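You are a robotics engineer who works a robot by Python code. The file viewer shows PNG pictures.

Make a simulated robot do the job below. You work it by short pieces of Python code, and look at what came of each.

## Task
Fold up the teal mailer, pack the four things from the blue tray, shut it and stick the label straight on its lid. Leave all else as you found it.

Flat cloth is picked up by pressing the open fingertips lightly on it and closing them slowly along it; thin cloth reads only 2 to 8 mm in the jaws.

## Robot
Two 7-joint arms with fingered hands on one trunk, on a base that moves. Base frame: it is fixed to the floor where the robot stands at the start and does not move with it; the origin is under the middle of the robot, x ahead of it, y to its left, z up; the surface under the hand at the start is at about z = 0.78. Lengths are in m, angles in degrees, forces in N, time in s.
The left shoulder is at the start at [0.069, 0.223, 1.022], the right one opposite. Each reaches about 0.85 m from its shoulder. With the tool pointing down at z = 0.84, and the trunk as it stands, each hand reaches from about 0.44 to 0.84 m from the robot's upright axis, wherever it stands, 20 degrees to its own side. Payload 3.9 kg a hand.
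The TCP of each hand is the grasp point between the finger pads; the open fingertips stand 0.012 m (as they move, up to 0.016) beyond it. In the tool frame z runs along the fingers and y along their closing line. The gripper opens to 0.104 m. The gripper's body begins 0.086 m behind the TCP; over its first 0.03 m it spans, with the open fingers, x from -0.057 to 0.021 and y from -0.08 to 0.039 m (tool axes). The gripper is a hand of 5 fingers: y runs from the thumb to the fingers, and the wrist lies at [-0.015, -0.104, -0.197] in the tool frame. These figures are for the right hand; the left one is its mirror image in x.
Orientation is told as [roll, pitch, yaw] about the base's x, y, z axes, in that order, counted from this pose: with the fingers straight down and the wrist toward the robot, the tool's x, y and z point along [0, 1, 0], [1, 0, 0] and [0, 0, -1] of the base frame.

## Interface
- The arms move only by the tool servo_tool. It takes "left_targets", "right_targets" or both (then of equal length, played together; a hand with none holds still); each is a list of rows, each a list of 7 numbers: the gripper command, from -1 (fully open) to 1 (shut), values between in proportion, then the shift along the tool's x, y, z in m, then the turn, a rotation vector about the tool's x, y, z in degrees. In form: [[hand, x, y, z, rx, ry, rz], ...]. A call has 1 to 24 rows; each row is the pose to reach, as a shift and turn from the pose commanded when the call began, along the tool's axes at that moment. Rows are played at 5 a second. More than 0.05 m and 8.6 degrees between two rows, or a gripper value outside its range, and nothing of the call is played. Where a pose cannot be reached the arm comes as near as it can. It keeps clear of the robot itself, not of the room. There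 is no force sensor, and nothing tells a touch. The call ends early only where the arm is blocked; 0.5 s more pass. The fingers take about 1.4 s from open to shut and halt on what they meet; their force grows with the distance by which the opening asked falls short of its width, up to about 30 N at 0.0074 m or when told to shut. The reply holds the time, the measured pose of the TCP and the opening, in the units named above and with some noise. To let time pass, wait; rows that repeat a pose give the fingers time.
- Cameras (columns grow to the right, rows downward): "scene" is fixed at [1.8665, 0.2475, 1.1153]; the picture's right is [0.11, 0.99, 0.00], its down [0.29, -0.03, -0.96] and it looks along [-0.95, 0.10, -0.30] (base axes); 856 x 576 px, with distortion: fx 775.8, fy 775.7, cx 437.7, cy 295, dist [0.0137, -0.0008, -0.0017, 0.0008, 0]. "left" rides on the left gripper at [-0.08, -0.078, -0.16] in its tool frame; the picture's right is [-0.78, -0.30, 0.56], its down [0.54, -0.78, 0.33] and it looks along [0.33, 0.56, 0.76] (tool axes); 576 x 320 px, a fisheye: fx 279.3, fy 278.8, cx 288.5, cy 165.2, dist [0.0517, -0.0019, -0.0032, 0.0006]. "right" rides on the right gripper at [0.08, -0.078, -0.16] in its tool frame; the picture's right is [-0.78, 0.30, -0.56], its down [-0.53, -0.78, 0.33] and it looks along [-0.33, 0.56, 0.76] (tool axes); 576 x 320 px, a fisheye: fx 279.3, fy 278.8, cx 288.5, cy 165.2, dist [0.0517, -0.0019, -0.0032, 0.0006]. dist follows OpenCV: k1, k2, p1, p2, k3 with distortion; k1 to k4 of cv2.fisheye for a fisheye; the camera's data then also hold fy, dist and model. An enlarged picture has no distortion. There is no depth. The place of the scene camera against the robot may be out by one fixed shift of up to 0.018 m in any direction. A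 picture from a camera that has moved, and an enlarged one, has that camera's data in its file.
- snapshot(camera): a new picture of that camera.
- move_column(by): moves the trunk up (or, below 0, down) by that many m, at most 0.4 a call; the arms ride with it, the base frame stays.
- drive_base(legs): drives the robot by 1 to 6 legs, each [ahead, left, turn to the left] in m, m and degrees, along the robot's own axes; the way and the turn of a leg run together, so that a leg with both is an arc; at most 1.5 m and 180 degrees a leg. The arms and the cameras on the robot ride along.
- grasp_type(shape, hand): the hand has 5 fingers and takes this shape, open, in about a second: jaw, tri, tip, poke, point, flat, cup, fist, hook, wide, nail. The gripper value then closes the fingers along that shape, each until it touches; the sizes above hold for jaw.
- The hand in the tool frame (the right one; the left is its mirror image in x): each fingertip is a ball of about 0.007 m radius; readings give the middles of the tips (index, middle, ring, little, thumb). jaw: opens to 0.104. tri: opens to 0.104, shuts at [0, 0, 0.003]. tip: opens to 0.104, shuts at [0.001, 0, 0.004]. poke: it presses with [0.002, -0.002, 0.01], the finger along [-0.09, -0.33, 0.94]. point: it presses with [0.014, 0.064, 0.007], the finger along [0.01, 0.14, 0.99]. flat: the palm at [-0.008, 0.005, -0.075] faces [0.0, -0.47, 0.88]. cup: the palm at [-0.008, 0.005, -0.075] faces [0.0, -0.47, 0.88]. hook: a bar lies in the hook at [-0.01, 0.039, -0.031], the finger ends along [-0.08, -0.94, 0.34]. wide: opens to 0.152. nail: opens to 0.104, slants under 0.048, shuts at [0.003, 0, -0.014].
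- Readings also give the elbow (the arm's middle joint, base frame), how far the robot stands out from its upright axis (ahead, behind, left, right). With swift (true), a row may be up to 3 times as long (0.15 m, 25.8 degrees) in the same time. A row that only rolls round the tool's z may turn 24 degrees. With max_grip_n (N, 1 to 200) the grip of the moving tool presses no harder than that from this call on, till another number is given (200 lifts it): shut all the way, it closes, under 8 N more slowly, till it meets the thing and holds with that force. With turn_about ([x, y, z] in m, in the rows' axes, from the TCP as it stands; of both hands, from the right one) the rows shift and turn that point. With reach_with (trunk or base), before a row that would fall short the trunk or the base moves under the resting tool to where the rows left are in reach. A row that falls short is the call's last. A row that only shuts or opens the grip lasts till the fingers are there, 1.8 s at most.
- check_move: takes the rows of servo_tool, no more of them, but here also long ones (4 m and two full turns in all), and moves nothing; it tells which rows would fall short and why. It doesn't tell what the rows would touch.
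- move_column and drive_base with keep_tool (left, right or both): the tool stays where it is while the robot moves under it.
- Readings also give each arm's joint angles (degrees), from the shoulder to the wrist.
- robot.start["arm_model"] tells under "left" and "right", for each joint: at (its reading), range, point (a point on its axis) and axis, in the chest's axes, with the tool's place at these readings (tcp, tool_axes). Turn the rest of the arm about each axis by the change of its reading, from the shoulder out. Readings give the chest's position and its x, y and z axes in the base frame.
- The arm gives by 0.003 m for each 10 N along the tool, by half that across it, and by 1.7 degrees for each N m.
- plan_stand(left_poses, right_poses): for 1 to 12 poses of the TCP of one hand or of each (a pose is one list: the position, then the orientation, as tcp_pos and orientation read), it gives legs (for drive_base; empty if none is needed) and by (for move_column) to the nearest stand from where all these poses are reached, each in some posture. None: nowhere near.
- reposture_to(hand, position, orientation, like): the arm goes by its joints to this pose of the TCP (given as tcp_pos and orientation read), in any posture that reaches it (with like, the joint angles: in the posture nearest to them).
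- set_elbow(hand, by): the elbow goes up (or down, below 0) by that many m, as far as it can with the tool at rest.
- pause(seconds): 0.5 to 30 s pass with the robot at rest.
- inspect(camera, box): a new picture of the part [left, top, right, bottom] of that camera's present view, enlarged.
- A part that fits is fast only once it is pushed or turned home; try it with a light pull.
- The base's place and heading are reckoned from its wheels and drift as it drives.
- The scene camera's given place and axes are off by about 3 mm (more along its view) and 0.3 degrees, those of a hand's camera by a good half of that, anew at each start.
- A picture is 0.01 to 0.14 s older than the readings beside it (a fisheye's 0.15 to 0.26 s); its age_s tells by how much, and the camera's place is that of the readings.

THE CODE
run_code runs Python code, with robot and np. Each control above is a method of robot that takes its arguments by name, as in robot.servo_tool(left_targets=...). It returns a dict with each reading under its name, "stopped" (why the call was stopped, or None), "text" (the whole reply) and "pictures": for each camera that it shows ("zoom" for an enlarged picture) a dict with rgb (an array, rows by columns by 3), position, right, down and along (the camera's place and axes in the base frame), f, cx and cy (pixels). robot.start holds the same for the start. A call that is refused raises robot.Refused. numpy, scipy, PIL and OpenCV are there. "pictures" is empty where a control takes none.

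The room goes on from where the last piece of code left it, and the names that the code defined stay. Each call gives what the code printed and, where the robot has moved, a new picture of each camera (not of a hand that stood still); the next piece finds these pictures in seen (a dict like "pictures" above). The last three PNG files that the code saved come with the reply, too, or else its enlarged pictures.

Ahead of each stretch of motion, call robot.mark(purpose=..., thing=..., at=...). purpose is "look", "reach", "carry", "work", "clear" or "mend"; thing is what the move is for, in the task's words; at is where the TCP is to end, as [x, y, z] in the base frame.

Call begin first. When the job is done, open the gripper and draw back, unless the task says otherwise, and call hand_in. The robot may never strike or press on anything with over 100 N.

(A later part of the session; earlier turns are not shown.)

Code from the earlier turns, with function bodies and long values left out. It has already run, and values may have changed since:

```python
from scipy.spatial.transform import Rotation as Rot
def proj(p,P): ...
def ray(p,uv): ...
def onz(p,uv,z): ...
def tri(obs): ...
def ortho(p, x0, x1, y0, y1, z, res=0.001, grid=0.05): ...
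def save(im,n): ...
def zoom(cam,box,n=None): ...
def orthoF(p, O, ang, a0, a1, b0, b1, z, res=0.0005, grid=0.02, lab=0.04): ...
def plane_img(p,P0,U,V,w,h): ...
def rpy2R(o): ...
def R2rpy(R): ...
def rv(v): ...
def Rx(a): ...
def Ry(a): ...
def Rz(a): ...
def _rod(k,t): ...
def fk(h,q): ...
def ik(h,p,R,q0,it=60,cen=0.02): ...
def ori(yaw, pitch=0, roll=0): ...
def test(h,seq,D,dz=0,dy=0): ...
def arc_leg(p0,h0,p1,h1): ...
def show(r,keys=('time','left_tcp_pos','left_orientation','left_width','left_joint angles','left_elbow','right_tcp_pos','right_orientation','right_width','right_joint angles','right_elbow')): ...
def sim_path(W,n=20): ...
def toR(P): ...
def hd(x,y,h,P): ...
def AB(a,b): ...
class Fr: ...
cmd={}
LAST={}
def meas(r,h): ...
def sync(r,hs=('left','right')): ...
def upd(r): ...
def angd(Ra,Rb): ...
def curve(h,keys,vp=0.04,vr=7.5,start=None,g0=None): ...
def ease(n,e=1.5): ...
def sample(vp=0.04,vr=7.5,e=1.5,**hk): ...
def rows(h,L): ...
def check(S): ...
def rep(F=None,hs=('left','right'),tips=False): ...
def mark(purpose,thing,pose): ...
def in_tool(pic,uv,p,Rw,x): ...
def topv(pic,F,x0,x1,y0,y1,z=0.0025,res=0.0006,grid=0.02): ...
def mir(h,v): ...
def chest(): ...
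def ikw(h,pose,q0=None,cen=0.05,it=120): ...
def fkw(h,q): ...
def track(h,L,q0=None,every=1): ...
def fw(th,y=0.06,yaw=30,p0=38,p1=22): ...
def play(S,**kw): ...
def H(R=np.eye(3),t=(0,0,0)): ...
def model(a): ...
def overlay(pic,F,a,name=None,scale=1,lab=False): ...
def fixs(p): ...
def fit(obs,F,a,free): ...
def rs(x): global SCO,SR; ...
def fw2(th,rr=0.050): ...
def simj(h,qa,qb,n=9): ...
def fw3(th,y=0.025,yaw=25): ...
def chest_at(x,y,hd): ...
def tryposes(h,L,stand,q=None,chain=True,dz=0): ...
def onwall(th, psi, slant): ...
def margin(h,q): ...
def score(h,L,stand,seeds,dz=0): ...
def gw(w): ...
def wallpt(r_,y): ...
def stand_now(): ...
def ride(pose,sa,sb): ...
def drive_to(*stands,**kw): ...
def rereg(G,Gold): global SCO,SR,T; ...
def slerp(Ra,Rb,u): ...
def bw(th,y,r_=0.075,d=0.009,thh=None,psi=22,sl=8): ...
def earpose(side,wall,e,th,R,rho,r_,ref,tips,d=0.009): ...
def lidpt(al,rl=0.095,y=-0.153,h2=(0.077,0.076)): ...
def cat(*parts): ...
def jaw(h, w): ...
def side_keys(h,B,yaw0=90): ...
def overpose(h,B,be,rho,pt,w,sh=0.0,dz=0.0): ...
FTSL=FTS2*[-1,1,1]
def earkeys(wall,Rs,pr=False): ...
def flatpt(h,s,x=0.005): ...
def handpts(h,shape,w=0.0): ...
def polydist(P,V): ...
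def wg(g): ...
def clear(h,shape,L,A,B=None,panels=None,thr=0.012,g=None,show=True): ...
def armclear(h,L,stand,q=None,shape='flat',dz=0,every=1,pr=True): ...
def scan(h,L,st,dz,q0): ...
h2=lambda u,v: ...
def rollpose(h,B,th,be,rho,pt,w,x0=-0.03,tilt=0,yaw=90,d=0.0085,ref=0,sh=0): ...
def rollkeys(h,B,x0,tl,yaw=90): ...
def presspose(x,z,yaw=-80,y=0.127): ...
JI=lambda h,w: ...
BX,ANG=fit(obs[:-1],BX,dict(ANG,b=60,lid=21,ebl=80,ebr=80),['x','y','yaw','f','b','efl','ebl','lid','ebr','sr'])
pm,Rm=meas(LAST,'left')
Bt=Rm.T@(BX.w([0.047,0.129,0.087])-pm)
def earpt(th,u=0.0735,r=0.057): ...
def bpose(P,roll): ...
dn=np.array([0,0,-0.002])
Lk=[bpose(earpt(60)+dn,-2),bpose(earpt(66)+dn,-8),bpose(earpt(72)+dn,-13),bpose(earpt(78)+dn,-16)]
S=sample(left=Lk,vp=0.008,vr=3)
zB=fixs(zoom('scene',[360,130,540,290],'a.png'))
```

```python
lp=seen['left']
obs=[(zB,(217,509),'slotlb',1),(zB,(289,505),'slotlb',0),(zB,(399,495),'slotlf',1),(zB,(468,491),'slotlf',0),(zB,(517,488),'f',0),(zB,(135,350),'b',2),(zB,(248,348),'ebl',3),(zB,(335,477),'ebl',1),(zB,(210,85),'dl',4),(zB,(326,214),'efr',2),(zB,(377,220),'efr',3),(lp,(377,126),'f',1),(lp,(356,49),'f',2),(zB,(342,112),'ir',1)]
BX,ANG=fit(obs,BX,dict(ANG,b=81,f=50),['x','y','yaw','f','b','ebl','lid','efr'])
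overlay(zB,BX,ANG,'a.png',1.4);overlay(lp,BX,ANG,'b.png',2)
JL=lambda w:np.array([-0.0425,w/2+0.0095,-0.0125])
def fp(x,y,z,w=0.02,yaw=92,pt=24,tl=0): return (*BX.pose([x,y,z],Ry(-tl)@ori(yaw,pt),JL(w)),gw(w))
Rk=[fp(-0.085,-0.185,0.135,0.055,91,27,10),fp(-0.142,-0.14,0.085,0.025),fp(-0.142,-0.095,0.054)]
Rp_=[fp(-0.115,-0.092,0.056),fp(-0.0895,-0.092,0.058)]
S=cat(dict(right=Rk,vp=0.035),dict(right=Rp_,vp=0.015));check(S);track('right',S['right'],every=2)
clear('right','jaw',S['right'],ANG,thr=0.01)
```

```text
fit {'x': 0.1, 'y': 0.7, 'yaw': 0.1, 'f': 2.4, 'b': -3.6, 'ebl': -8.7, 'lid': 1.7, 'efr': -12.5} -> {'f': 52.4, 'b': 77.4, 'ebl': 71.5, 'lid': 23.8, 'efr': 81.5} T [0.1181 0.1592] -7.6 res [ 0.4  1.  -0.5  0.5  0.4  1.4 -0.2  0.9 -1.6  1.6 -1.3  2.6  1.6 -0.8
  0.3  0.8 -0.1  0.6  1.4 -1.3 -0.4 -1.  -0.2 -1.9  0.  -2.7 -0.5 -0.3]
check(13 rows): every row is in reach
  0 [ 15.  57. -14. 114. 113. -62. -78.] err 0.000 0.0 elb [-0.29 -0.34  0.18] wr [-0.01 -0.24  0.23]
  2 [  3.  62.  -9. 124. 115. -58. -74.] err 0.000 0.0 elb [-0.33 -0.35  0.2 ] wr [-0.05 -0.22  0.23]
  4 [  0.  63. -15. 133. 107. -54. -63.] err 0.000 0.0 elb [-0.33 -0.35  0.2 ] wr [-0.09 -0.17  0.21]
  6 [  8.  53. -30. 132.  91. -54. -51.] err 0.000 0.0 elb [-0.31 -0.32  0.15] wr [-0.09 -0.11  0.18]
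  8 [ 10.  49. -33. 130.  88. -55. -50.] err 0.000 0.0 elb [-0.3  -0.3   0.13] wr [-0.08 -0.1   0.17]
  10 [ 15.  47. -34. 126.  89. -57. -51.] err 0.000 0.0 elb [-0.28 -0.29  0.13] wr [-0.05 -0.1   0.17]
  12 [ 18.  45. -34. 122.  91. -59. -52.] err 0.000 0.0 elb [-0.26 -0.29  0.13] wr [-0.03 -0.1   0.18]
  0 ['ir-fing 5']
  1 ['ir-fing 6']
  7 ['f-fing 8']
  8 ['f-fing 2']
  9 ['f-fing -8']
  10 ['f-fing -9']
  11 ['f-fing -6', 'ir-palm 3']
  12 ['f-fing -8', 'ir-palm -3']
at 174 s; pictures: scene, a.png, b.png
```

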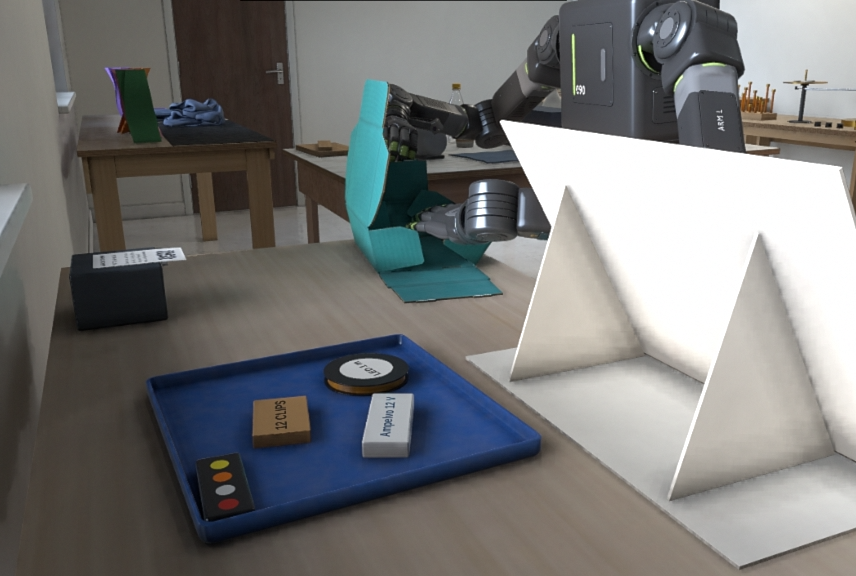

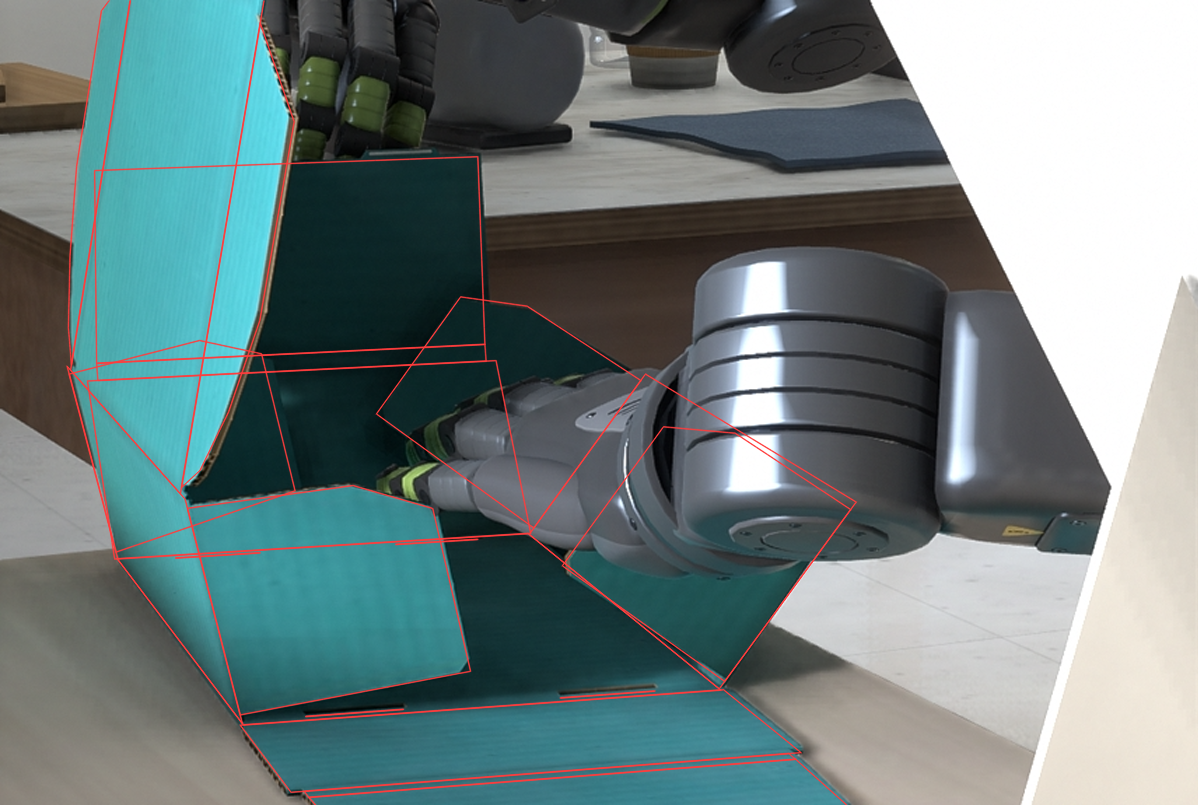

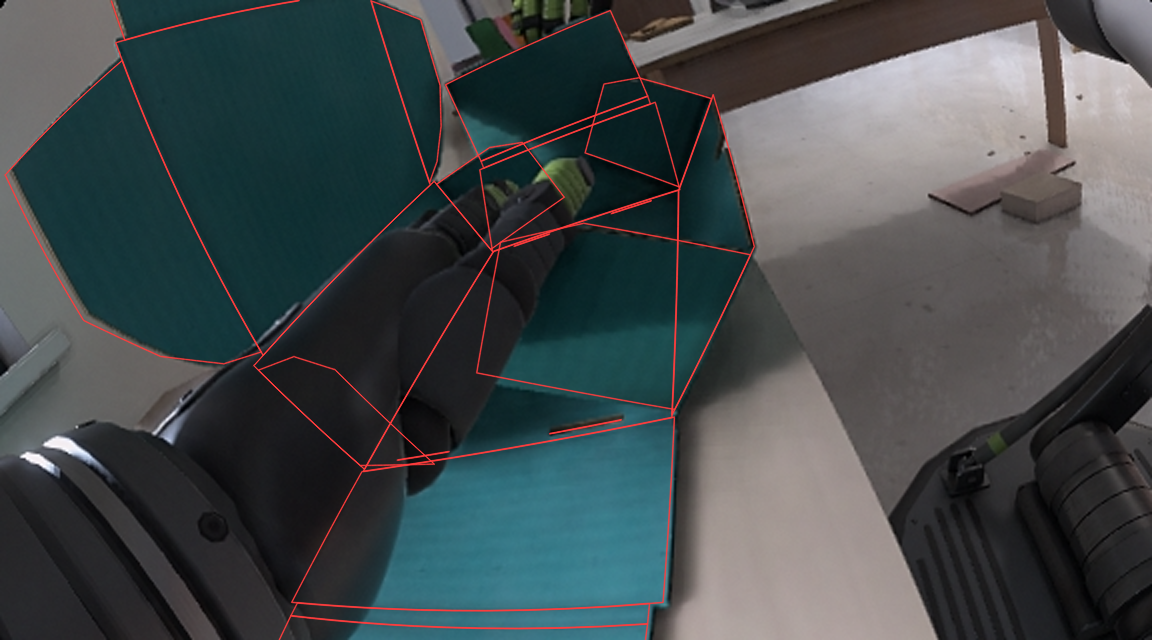

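```python
Rk=[fp(-0.085,-0.188,0.135,0.055,90,27,12),fp(-0.142,-0.14,0.085,0.025,88,24,6),fp(-0.142,-0.095,0.054,0.02,87,23,5)]
Rp_=[fp(-0.115,-0.092,0.056,0.02,86,22,5),fp(-0.0895,-0.092,0.058,0.02,85,22,5)]
S=cat(dict(right=Rk,left=[bpose(earpt(78)+[0,-0.003,0.0],-23)],vp=0.035),dict(right=Rp_,vp=0.015));check(S)
clear('right','jaw',S['right'],dict(ANG,f=88),thr=0.006)
mark('mend','teal mailer: push the front wall upright',Rp_[-1])
play(S);rep(BX,tips=True)
zB=fixs(zoom('scene',[360,130,540,290],'a.png'))
```

```text
check(13 rows): every row is in reach
  0 ['ir-fing 5']
  11 ['f-fing 5']
  12 ['f-fing -1']
left t 178.0 tcp [-63.2 133.9  25.7] dev mm [-0.2  0.4 -0.2] deg 0.2 w 0.0001 q [ 22  43 -22  93 111 -77 -55] elb [-0.16  0.59  0.13]
   tips [[-35.3, 63.7, 92.7], [-13.7, 56.7, 83.5], [5.2, 70.2, 75.0], [21.5, 97.6, 68.4], [-69.8, 104.9, 103.8]]
right t 178.0 tcp [-133.6 -104.6   35.8] dev mm [-2.4 -3.   0.4] deg 0.4 w 0.0194 q [ 12  47 -32 129  79 -53 -45] elb [-0.28 -0.29  0.13]
   tips [[-138.6, -87.3, 38.2], [-121.7, -88.3, 38.8], [-104.9, -89.9, 45.1], [-92.6, -94.7, 59.1], [-133.8, -120.3, 26.2]]
at 178 s; pictures: scene, right, left, a.png
```

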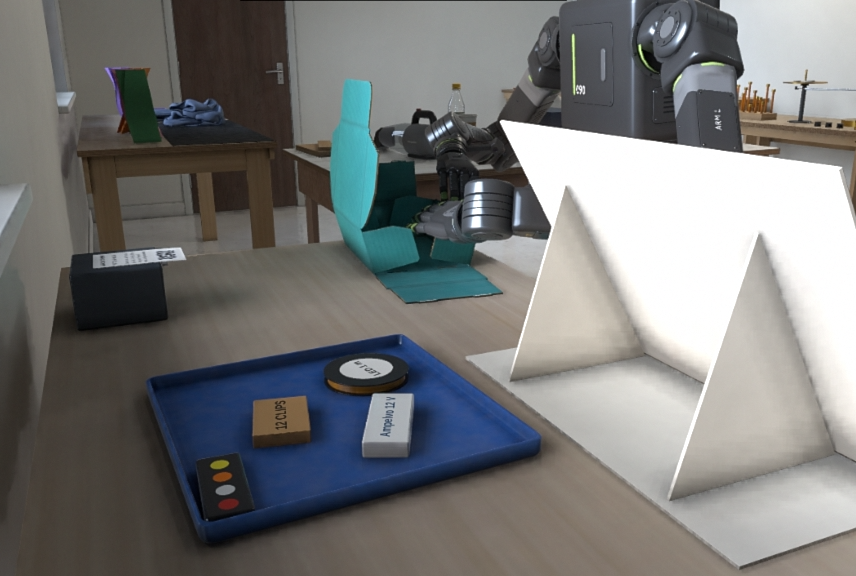

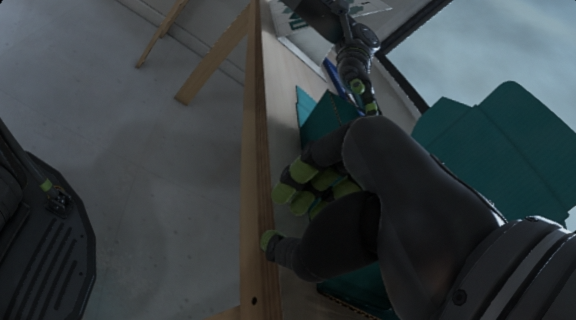

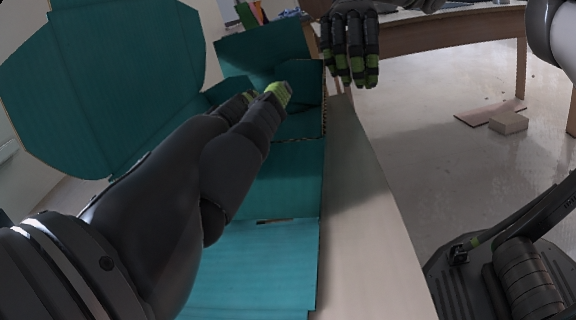

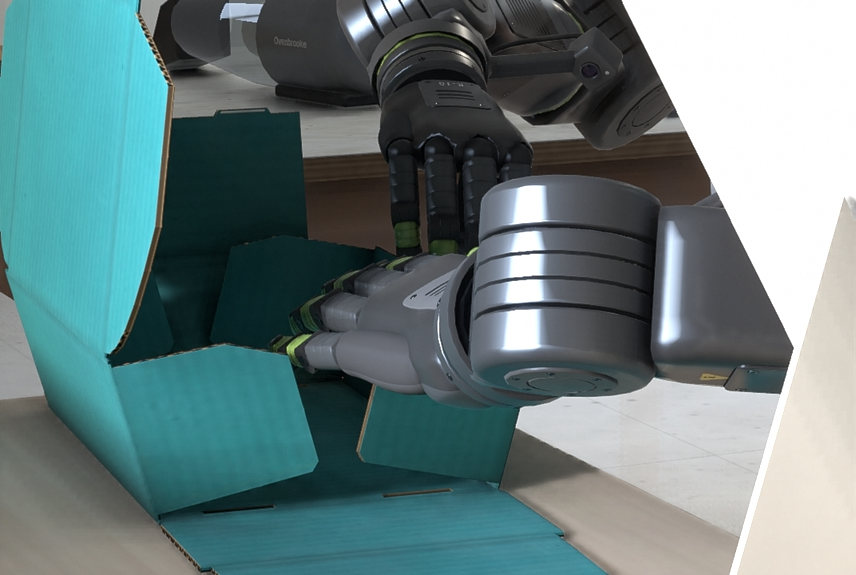

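```python
lp=seen['left'];rp=seen['right']
obs=[(zB,(203,512),'slotlb',1),(zB,(274,507),'slotlb',0),(zB,(384,495),'slotlf',1),(zB,(453,490),'slotlf',0),(zB,(499,486),'f',0),(zB,(109,360),'b',2),(zB,(226,345),'ebl',3),(zB,(287,357),'ebl',2),(zB,(318,469),'ebl',1),(zB,(173,86),'dl',4),(zB,(231,248),'efr',2),(zB,(282,236),'efr',3),(zB,(377,248),'f',2),(zB,(357,460),'efl',1),(zB,(299,113),'ir',1),(lp,(325,140),'f',1),(lp,(324,60),'f',2),(lp,(319,220),'f',0),(lp,(214,42),'ir',2)]
BX,ANG=fit(obs,BX,dict(ANG,b=73,f=73),['x','y','yaw','f','b','ebl','efl','lid','efr','sr'])
overlay(zB,BX,ANG,'a.png',1.4);overlay(lp,BX,ANG,'b.png',2)
m=model(ANG);print((m['efl']*1000).round().tolist(),(m['ebl']*1000).round().tolist())
pm,Rm=meas(LAST,'left');print('B',BX.l(pm+Rm@Bt));rep(BX,tips=True)
zC=fixs(zoom('scene',[400,200,480,260],'c.png'))
```

```text
fit {'x': 12.8, 'y': 0.8, 'yaw': 2.9, 'f': 1.9, 'b': 0.7, 'ebl': 0.7, 'efl': 1.2, 'lid': 0.2, 'efr': 3.5, 'sr': -1.4} -> {'f': 74.9, 'b': 73.7, 'ebl': 72.2, 'efl': 82.2, 'lid': 24.0, 'efr': 85.0, 'sr': 47.2} T [0.1308 0.1583] -4.7 res [ 0.6  1.1 -0.1  0.6  0.2  1.7 -0.8  1.3 -1.   2.1 -0.4  1.3  0.9 -0.3
 -0.2 -0.3  1.3  0.5 -0.1  1.2  1.4 -0.3 -0.9 -0.8 -0.1 -1.5 -0.3  0.5
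 -0.1  0.5 -1.1 -3.2  1.4 -3.5 -0.5  0.1 -0.6  0.8]
[[-80.0, 117.0, 4.0], [-9.0, 127.0, 23.0], [-23.0, 127.0, 76.0], [-47.0, 124.0, 81.0], [-98.0, 117.0, 71.0]] [[80.0, 117.0, 4.0], [12.0, 140.0, 24.0], [27.0, 140.0, 76.0], [51.0, 133.0, 81.0], [99.0, 117.0, 70.0]]
B [0.01232071 0.12546399 0.07227667]
left t 178.0 tcp [-69.1 136.8  25.7] dev mm [-0.2  0.4 -0.2] deg 0.2 w 0.0001 q [ 22  43 -22  93 111 -77 -55] elb [-0.16  0.59  0.13]
   tips [[-44.8, 65.3, 92.7], [-23.5, 57.2, 83.5], [-4.0, 69.7, 75.0], [13.7, 96.2, 68.4], [-77.2, 108.1, 103.8]]
right t 178.0 tcp [-151.5  -97.9   35.8] dev mm [-2.5 -2.9  0.4] deg 0.4 w 0.0194 q [ 12  47 -32 129  79 -53 -45] elb [-0.28 -0.29  0.13]
   tips [[-155.6, -80.3, 38.2], [-138.8, -82.2, 38.8], [-122.1, -84.6, 45.1], [-110.0, -90.0, 59.1], [-152.5, -113.5, 26.2]]
at 178 s; pictures: a.png, b.png, c.png
```

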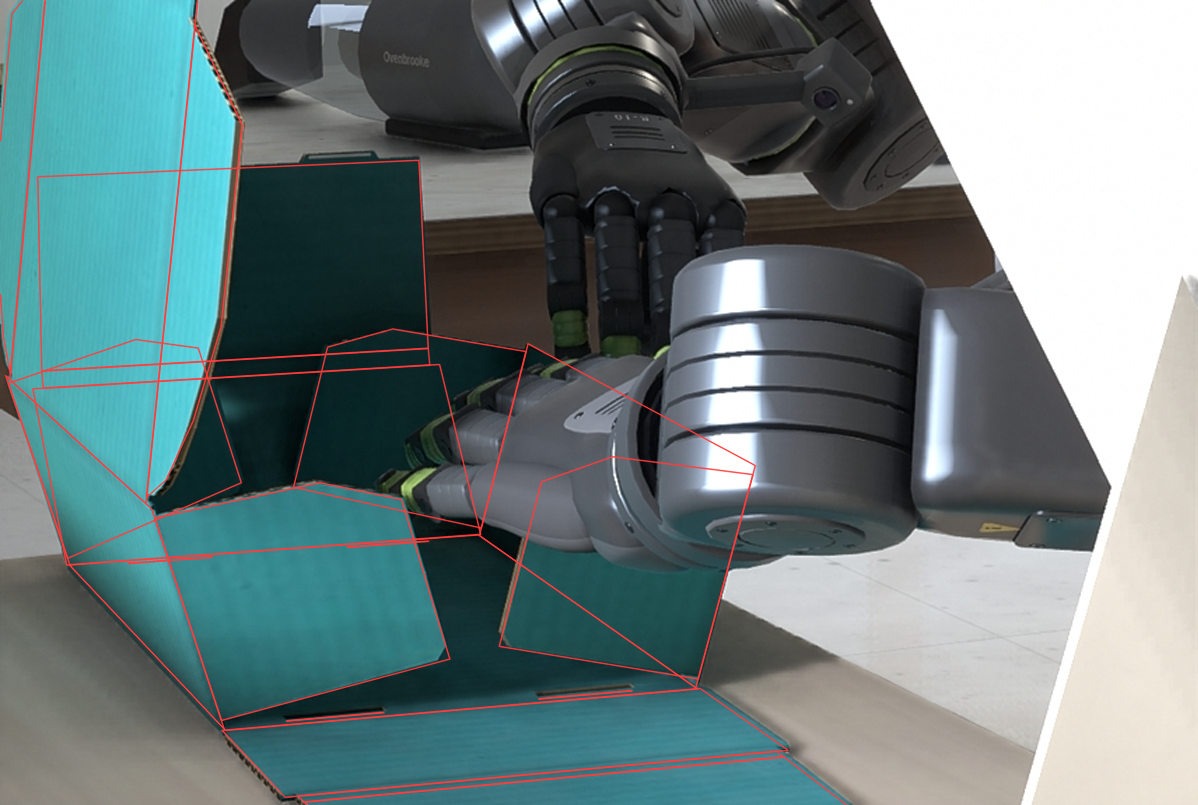

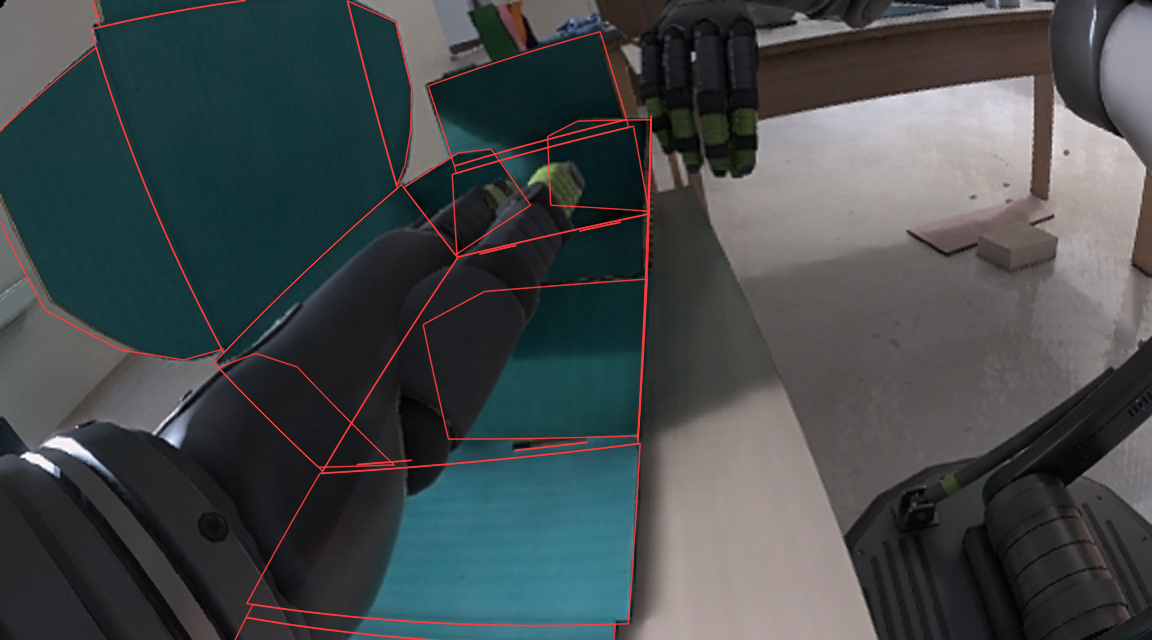

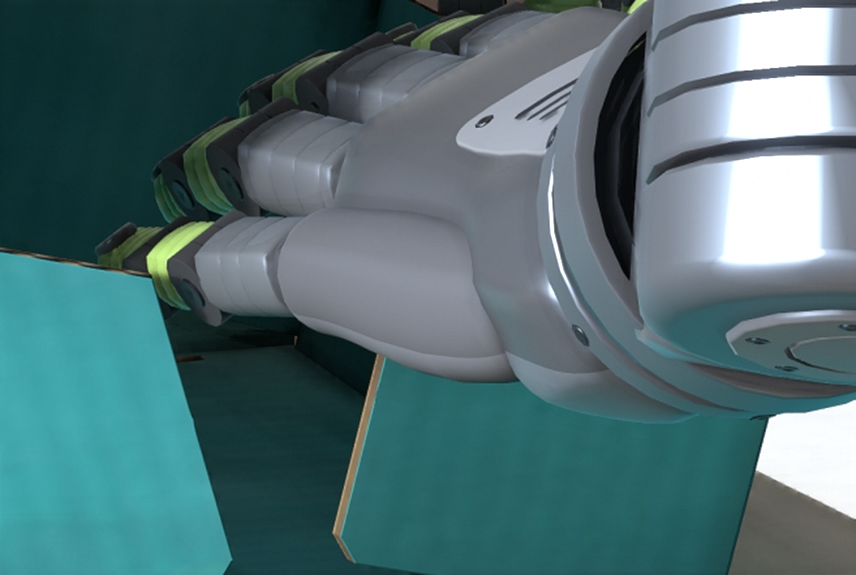

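```python
Bc=Bt+0.009*np.array([0,0.47,-0.88])
print('proj',proj(zC,np.array([pm+Rm@Bc])))
def cpose(P,roll): return BX.pose(np.array(P)+[0,0,0.009],ori(-83,28,roll),Bc)
def e2(th,y,dz=0): P=earpt(th,0.046,0.0694);return [P[0],y,P[2]+dz]
Lk=[cpose([0.018,0.128,0.086],-22),cpose([0.045,0.133,0.089],-21),cpose(e2(74,0.133,0.003),-20)]
Ld=[cpose(e2(74,0.133,-0.002),-20),cpose(e2(82,0.129,-0.002),-20),cpose(e2(90,0.125,-0.002),-20),cpose(e2(91,0.125,-0.004),-20)]
print(np.round(e2(74,0.133),3),np.round(e2(91,0.125),3))
S=cat(dict(left=Lk,vp=0.02),dict(left=Ld,vp=0.008));print(len(S['left']))
mark('mend','teal mailer: draw the back-left ear down to stand the back wall',Ld[-1])
play(S);rep(BX,tips=True)
zB=fixs(zoom('scene',[360,130,540,290],'a.png'))
```

```text
proj [[187.45639062 230.83878071]]
[0.054 0.133 0.081] [0.032 0.125 0.07 ]
9
left t 180.3 tcp [-50.5 136.1  17.9] dev mm [-0.3 -0.6  2. ] deg 1.0 w 0.0001 q [ 25  42 -24  89 111 -77 -59] elb [-0.14  0.58  0.13]
   tips [[-30.8, 64.2, 86.0], [-9.0, 56.2, 78.2], [11.1, 68.7, 71.1], [28.8, 96.7, 62.2], [-63.8, 107.0, 95.1]]
right t 180.3 tcp [-152.3  -99.1   36.7] dev mm [-3.3 -4.1  1.3] deg 0.4 w 0.0194 q [ 12  47 -32 129  79 -53 -45] elb [-0.29 -0.29  0.12]
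   tips [[-156.4, -81.5, 39.1], [-139.6, -83.4, 39.7], [-122.9, -85.8, 46.0], [-109.5, -90.9, 59.2], [-153.3, -114.7, 27.1]]
at 180 s; pictures: scene, left, a.png
```

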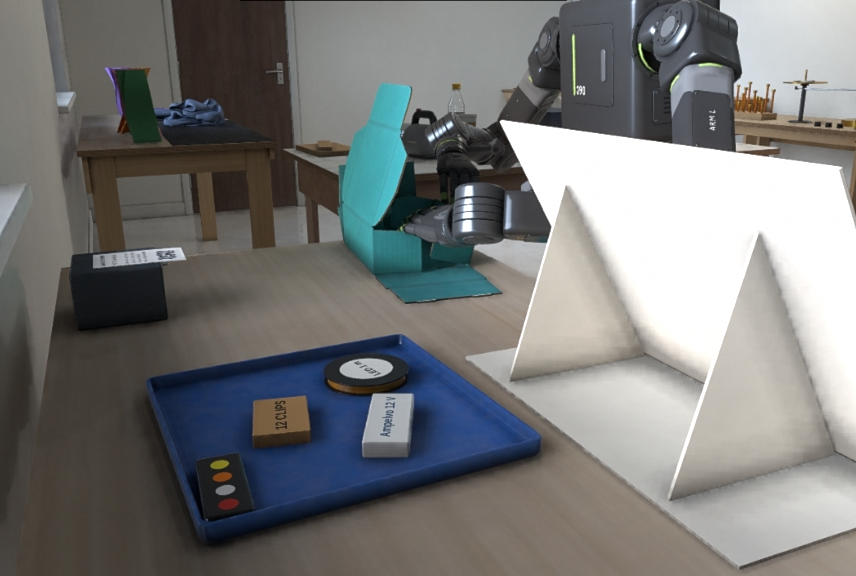

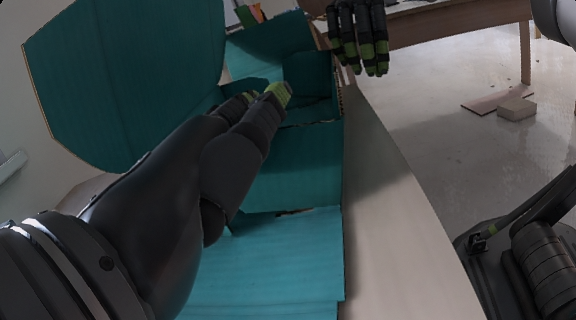

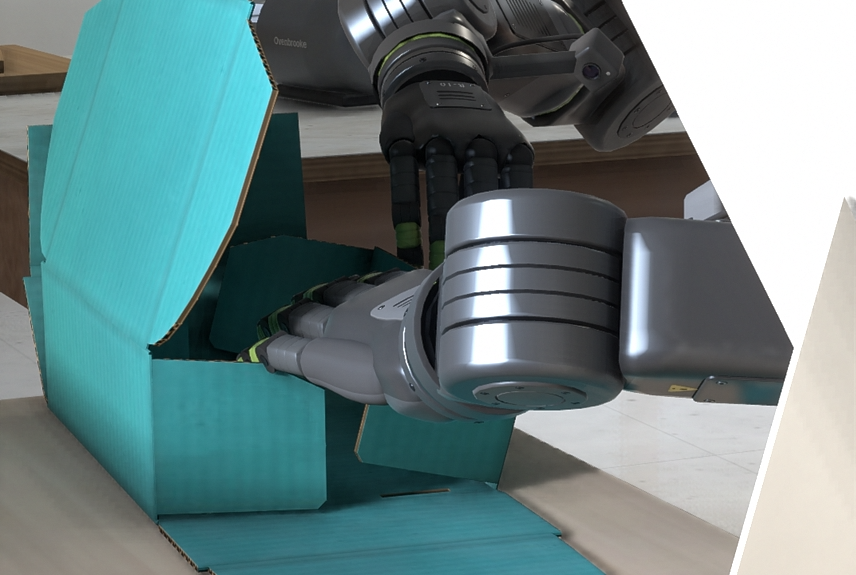

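```python
k=fp(-0.0865,-0.092,0.058,0.02,85,22,5)
S=sample(right=[k],left=[cpose(e2(91,0.125,-0.0055),-19)],vp=0.01)
mark('mend','teal mailer: push the front wall upright',k)
play(S);rep(BX,tips=True)
zB=fixs(zoom('scene',[360,130,540,290],'a.png'))
```

```text
left t 181.7 tcp [-50.2 136.1  14.6] dev mm [-1.  -0.7  1.6] deg 0.9 w 0.0001 q [ 25  42 -23  89 110 -76 -60] elb [-0.15  0.59  0.12]
   tips [[-31.6, 64.1, 82.9], [-9.7, 56.1, 75.4], [10.5, 68.6, 68.7], [29.5, 95.7, 62.6], [-64.7, 107.0, 91.6]]
right t 181.7 tcp [-130.6 -104.1   35.6] dev mm [-2.4 -2.5  0.2] deg 0.2 w 0.0197 q [ 17  46 -32 124  85 -56 -50] elb [-0.27 -0.29  0.12]
   tips [[-135.5, -86.7, 37.9], [-118.6, -87.8, 38.6], [-101.8, -89.5, 45.0], [-89.5, -95.4, 58.3], [-130.9, -119.7, 26.0]]
at 182 s; pictures: scene, right, left, a.png
```

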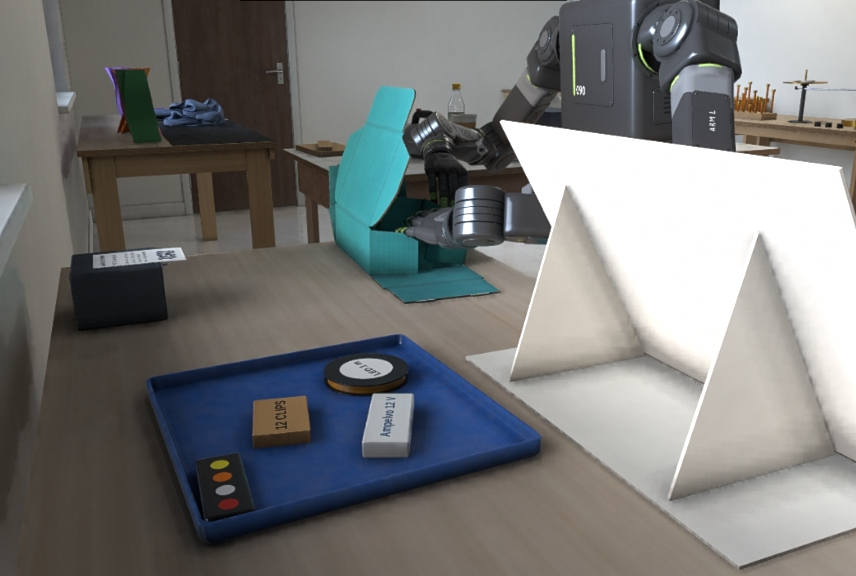

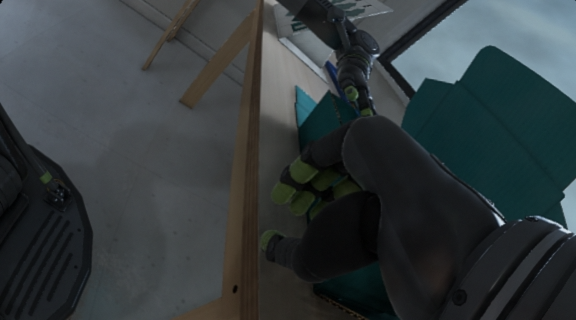

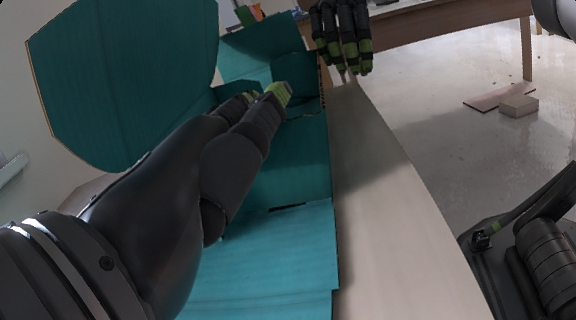

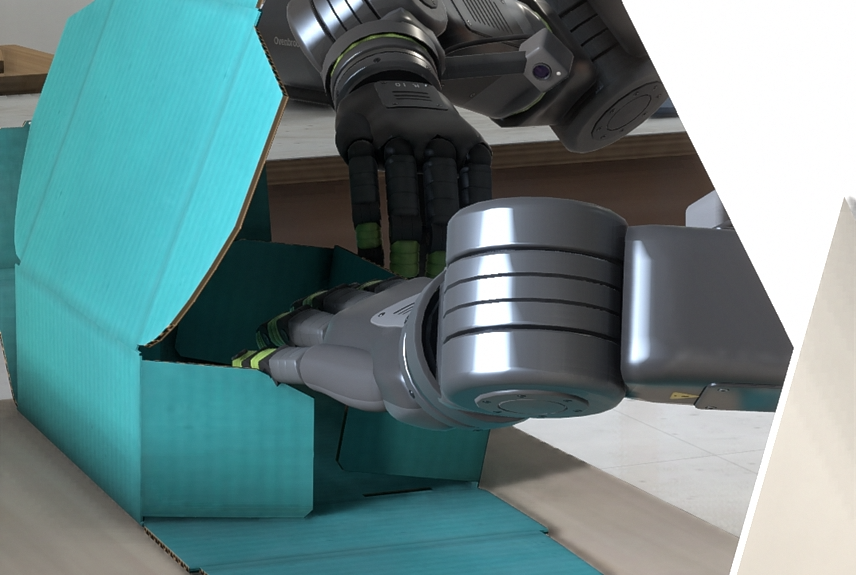

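```python
lp=seen['left'];rp=seen['right']
obs=[(zB,(363,496),'slotlf',1),(zB,(432,489),'slotlf',0),(zB,(478,484),'f',0),(zB,(140,349),'b',2),(zB,(143,520),'b',3),(zB,(313,398),'ebl',2),(zB,(288,97),'dl',4),(zB,(335,247),'f',2),(zB,(339,468),'efl',1),(zB,(16,263),'b',1),(zB,(18,408),'b',0),(lp,(325,113),'f',1),(lp,(318,51),'f',2),(lp,(332,200),'f',0),(lp,(269,209),'slotlf',1),(lp,(305,203),'slotlf',0),(lp,(26,43),'dl',5)]
BX,ANG=fit(obs,BX,dict(ANG,b=90,f=80,ebl=82),['x','y','yaw','f','b','ebl','efl','lid'])
overlay(zB,BX,ANG,'a.png',1.4);overlay(lp,BX,ANG,'b.png',2)
m=model(ANG);print((m['efl']*1000).round().tolist(),(m['ebl']*1000).round().tolist())
pm,Rm=meas(LAST,'left');print('Bc',BX.l(pm+Rm@Bc));rep(BX,tips=True)
zr=zoom('right',[270,40,420,190],'c.png')
```

```text
fit {'x': 16.2, 'y': 9.3, 'yaw': 4.2, 'f': -5.4, 'b': 2.3, 'ebl': 8.0, 'efl': 4.2, 'lid': -17.5} -> {'f': 74.6, 'b': 92.3, 'ebl': 90.0, 'efl': 86.4, 'lid': 6.5} T [0.1477 0.1662] -0.5 res [  4.4   3.6   2.8   3.6   2.3   4.5   5.9   4.9   3.7   4.5   1.1  -2.
 -19.8  -4.9  -0.8   0.8   1.3  -2.3  -3.9   2.2  -4.8   3.    2.4  -0.8
  -4.5  -2.6  -0.8   5.1  -2.3   9.   -0.6   6.1  13.1 -25.5]
[[-80.0, 117.0, 4.0], [-8.0, 122.0, 24.0], [-22.0, 122.0, 76.0], [-47.0, 120.0, 82.0], [-98.0, 117.0, 71.0]] [[79.0, 117.0, 4.0], [4.0, 117.0, 1.0], [2.0, 117.0, 55.0], [24.0, 117.0, 68.0], [76.0, 117.0, 73.0]]
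Bc [0.02222643 0.1140532  0.07613708]
left t 181.7 tcp [-56.8 131.4  14.6] dev mm [-1.1 -0.6  1.6] deg 0.9 w 0.0001 q [ 25  42 -23  89 110 -76 -60] elb [-0.15  0.59  0.12]
   tips [[-43.6, 58.2, 82.9], [-22.3, 48.6, 75.4], [-1.3, 59.5, 68.7], [19.6, 85.2, 62.6], [-73.4, 103.4, 91.6]]
right t 181.7 tcp [-154.7 -102.3   35.6] dev mm [-2.5 -2.3  0.2] deg 0.2 w 0.0197 q [ 17  46 -32 124  85 -56 -50] elb [-0.27 -0.29  0.12]
   tips [[-158.4, -84.6, 37.9], [-141.6, -86.9, 38.6], [-125.0, -89.8, 45.0], [-113.1, -96.6, 58.3], [-156.2, -117.8, 26.0]]
at 182 s; pictures: a.png, b.png, c.png
```

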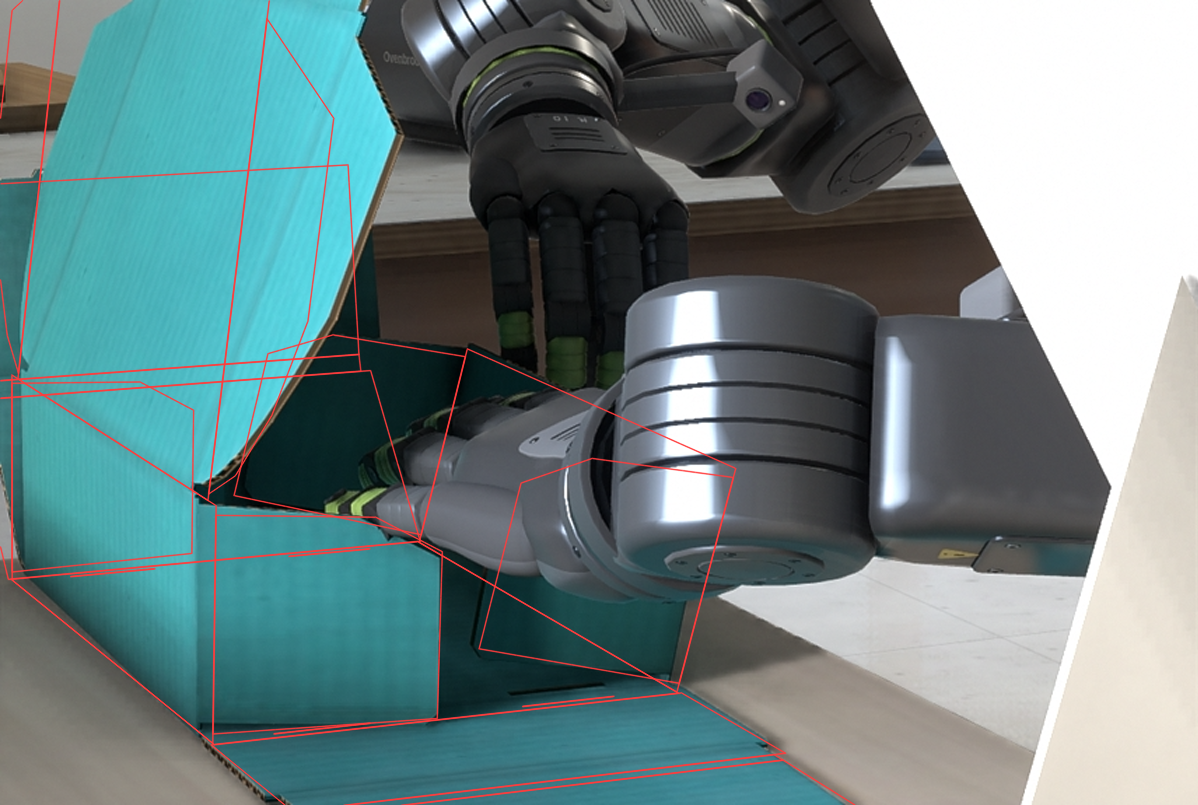

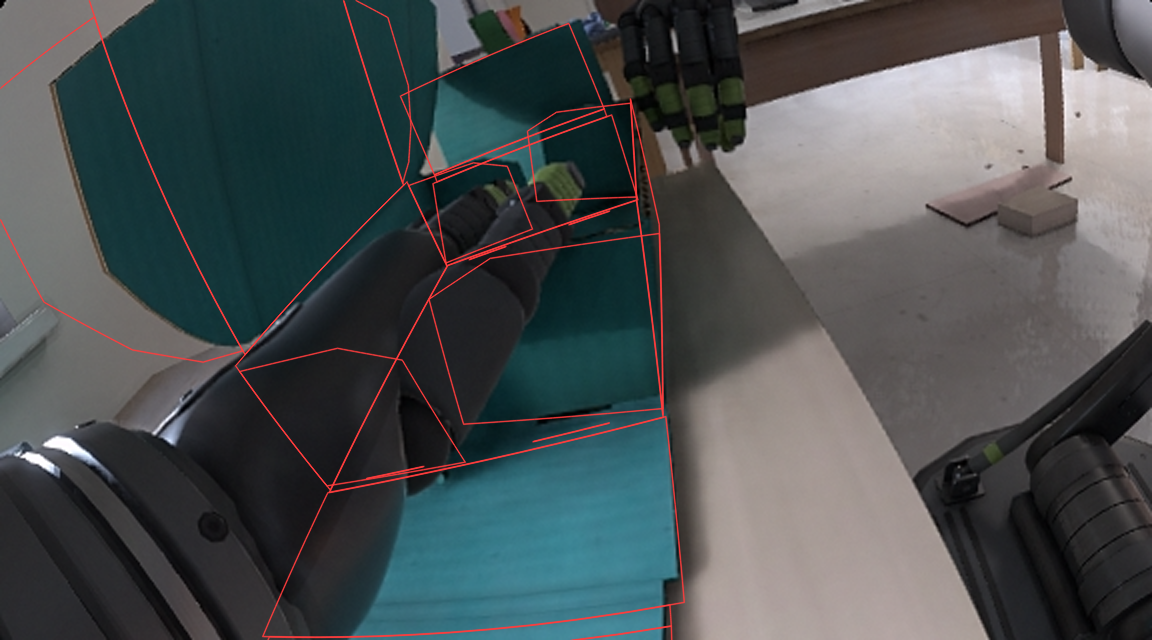

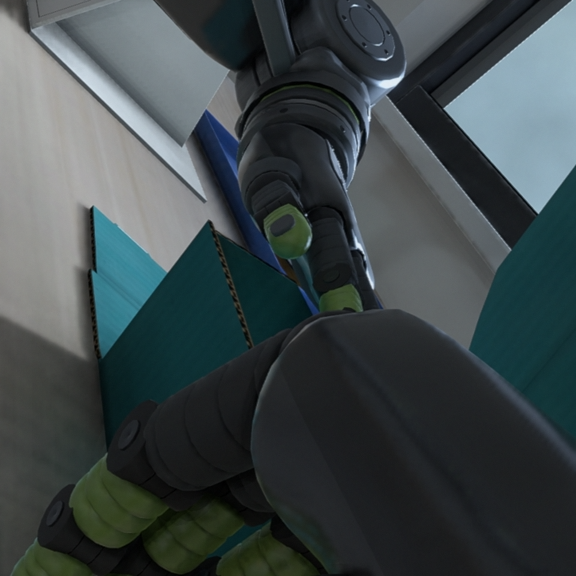

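```python
obs[-1]=(lp,(26,43),'dl',4)
BX,ANG=fit(obs,BX,dict(ANG,b=90,f=80,ebl=82,lid=27),['x','y','yaw','f','b','ebl','efl','lid'])
overlay(zB,BX,ANG,'a.png',1.4);overlay(lp,BX,ANG,'b.png',2)
m=model(ANG);print((m['efl']*1000).round().tolist(),(m['ebl']*1000).round().tolist())
print('Bc',BX.l(pm+Rm@Bc));rep(BX,tips=True)
```

```text
fit {'x': -4.6, 'y': -11.9, 'yaw': -1.9, 'f': -2.9, 'b': 1.1, 'ebl': -13.1, 'efl': -6.0, 'lid': -5.1} -> {'f': 77.1, 'b': 91.1, 'ebl': 68.9, 'efl': 80.5, 'lid': 21.9} T [0.143  0.1544] -2.4 res [ 0.9  0.9 -0.5  1.1 -0.9  2.2  0.7  2.1 -0.1  0.8  0.5  0.1  0.7  0.4
  0.9 -1.7 -0.   0.1 -0.8 -0.8 -0.4 -0.9 -0.9 -3.9 -0.3 -6.1 -0.9 -1.
 -0.5  1.5  0.1 -0.5 -1.7  0.4]
[[-80.0, 117.0, 4.0], [-8.0, 129.0, 21.0], [-20.0, 129.0, 73.0], [-44.0, 126.0, 80.0], [-95.0, 117.0, 71.0]] [[79.0, 117.0, 4.0], [9.0, 144.0, 3.0], [8.0, 144.0, 57.0], [29.0, 136.0, 69.0], [78.0, 117.0, 73.0]]
Bc [0.02255848 0.12676871 0.07613708]
left t 181.7 tcp [-57.  141.4  14.6] dev mm [-1.  -0.7  1.6] deg 0.9 w 0.0001 q [ 25  42 -23  89 110 -76 -60] elb [-0.15  0.59  0.12]
   tips [[-41.4, 68.7, 82.9], [-19.8, 59.8, 75.4], [0.9, 71.5, 68.7], [20.9, 97.8, 62.6], [-72.7, 112.9, 91.6]]
right t 181.7 tcp [-147.   -95.4   35.6] dev mm [-2.5 -2.4  0.2] deg 0.2 w 0.0197 q [ 17  46 -32 124  85 -56 -50] elb [-0.27 -0.29  0.12]
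   tips [[-151.2, -77.8, 37.9], [-134.4, -79.6, 38.6], [-117.7, -82.0, 45.0], [-105.6, -88.3, 58.3], [-147.9, -111.0, 26.0]]
at 182 s; pictures: a.png, b.png
```

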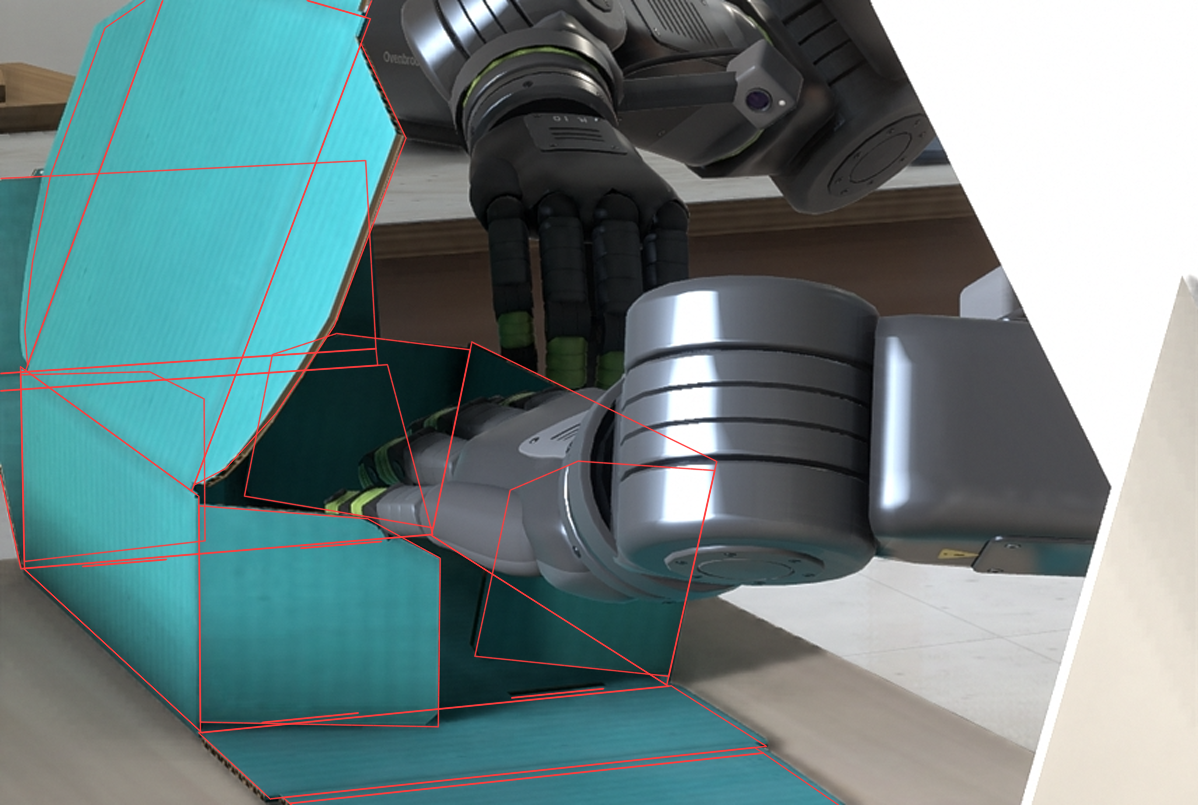

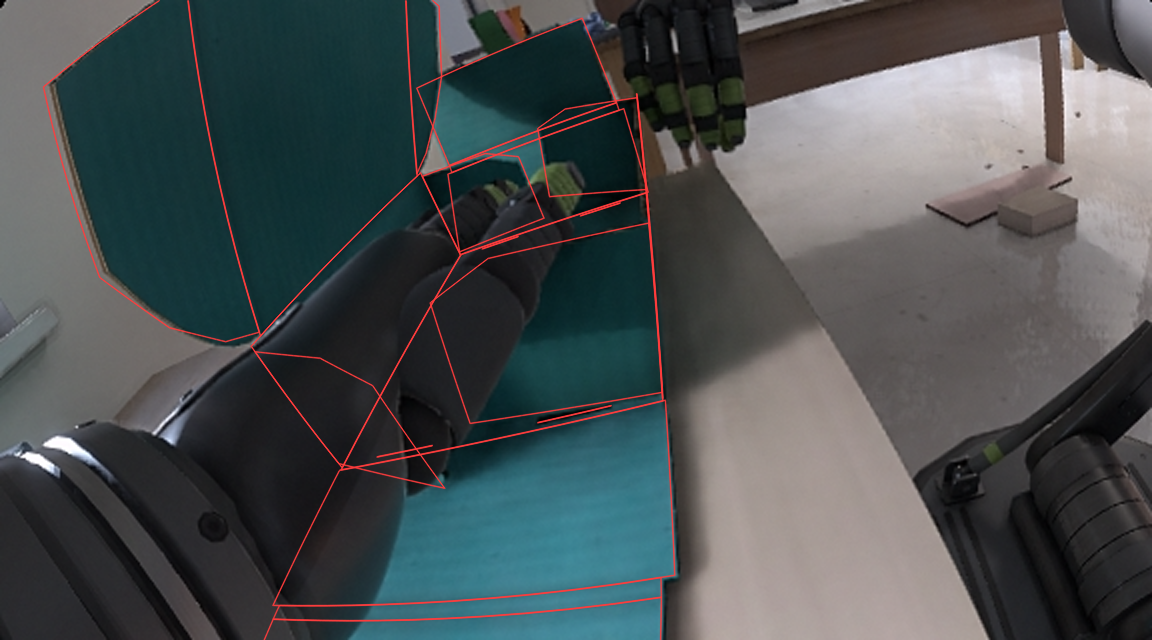

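```python
pc=BX.l(cmd['left'][0]+cmd['left'][1]@Bc);Rc_=cmd['left'][1];print(pc)
ax=Rc_@np.array([0,0.88,0.47]);ax[2]=0;ax/=np.linalg.norm(ax)
def lp_(d,droll):
    R_=Rot.from_rotvec(ax*np.radians(droll)).as_matrix()@Rc_
    return (BX.w(pc+d)-R_@Bc,R_)
Lk=[lp_([0,0,0],5),lp_([0.001,0,0.0],8.5),lp_([0.009,-0.001,0.005],15)]
for k in Lk: print((BX.l(k[0]+FTSL@k[1].T)*1000).round().tolist())
Rk=[fp(-0.112,-0.135,0.085,0.03,87,24,8),fp(-0.095,-0.195,0.135,0.06,89,27,14),rollpose('right',BX,46,40,0.058,28,0.08,-0.032,18,d=0.016)]
S=sample(left=Lk,right=Rk,vp=0.028);check(S);clear('right','jaw',S['right'],ANG,thr=0.008)
```

```text
[0.02443725 0.12700667 0.07333662]
[[-40.0, 70.0, 73.0], [-18.0, 61.0, 70.0], [3.0, 72.0, 64.0], [23.0, 98.0, 58.0], [-70.0, 112.0, 81.0]]
[[-39.0, 70.0, 69.0], [-17.0, 61.0, 67.0], [4.0, 72.0, 62.0], [25.0, 98.0, 58.0], [-69.0, 112.0, 75.0]]
[[-30.0, 69.0, 66.0], [-8.0, 60.0, 66.0], [14.0, 71.0, 64.0], [35.0, 97.0, 63.0], [-61.0, 111.0, 69.0]]
check(11 rows): every row is in reach
  0 ['f-fing 2']
  1 ['f-fing 7']
at 182 s; pictures: scene
```

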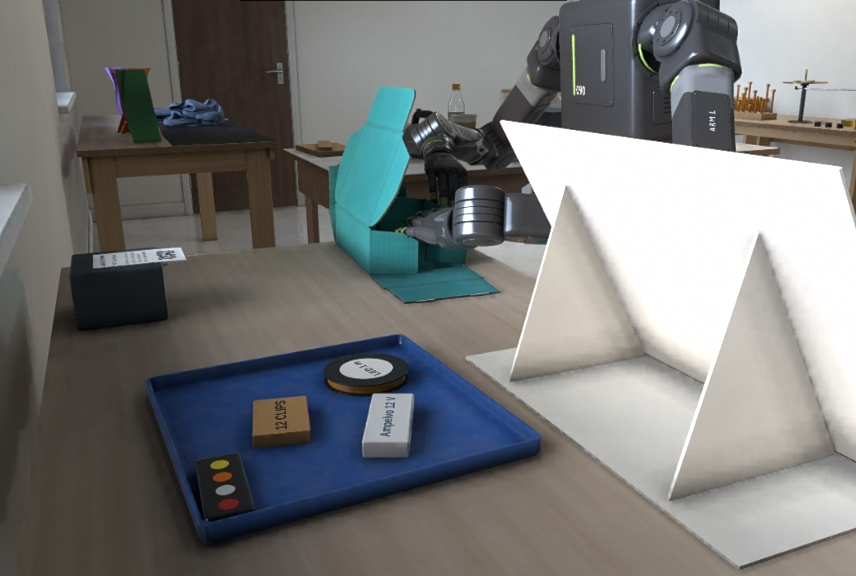

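```python
mark('reach','teal mailer: right side wall, with the left hand holding the walls',Rk[-1])
play(S);rep(BX,tips=True)
zB=fixs(zoom('scene',[360,130,540,290],'a.png'))
```

```text
left t 184.4 tcp [-26.1 141.2   6.4] dev mm [ 2.6 -1.4  6.8] deg 0.7 w 0.0001 q [ 24  40 -21  89 107 -72 -72] elb [-0.15  0.58  0.12]
   tips [[-27.1, 68.2, 71.4], [-4.3, 58.7, 73.3], [17.3, 70.5, 72.0], [36.2, 97.1, 68.7], [-56.0, 110.1, 78.3]]
right t 184.4 tcp [ -22.9 -237.4  104. ] dev mm [-2.5  0.2  1.1] deg 0.5 w 0.0806 q [ 32  47 -20  93 114 -78 -87] elb [-0.21 -0.3   0.16]
   tips [[-35.1, -194.1, 119.3], [-18.4, -194.1, 125.3], [-3.5, -195.3, 132.7], [6.7, -201.9, 150.0], [-14.5, -278.1, 80.3]]
at 184 s; pictures: scene, right, left, a.png
```

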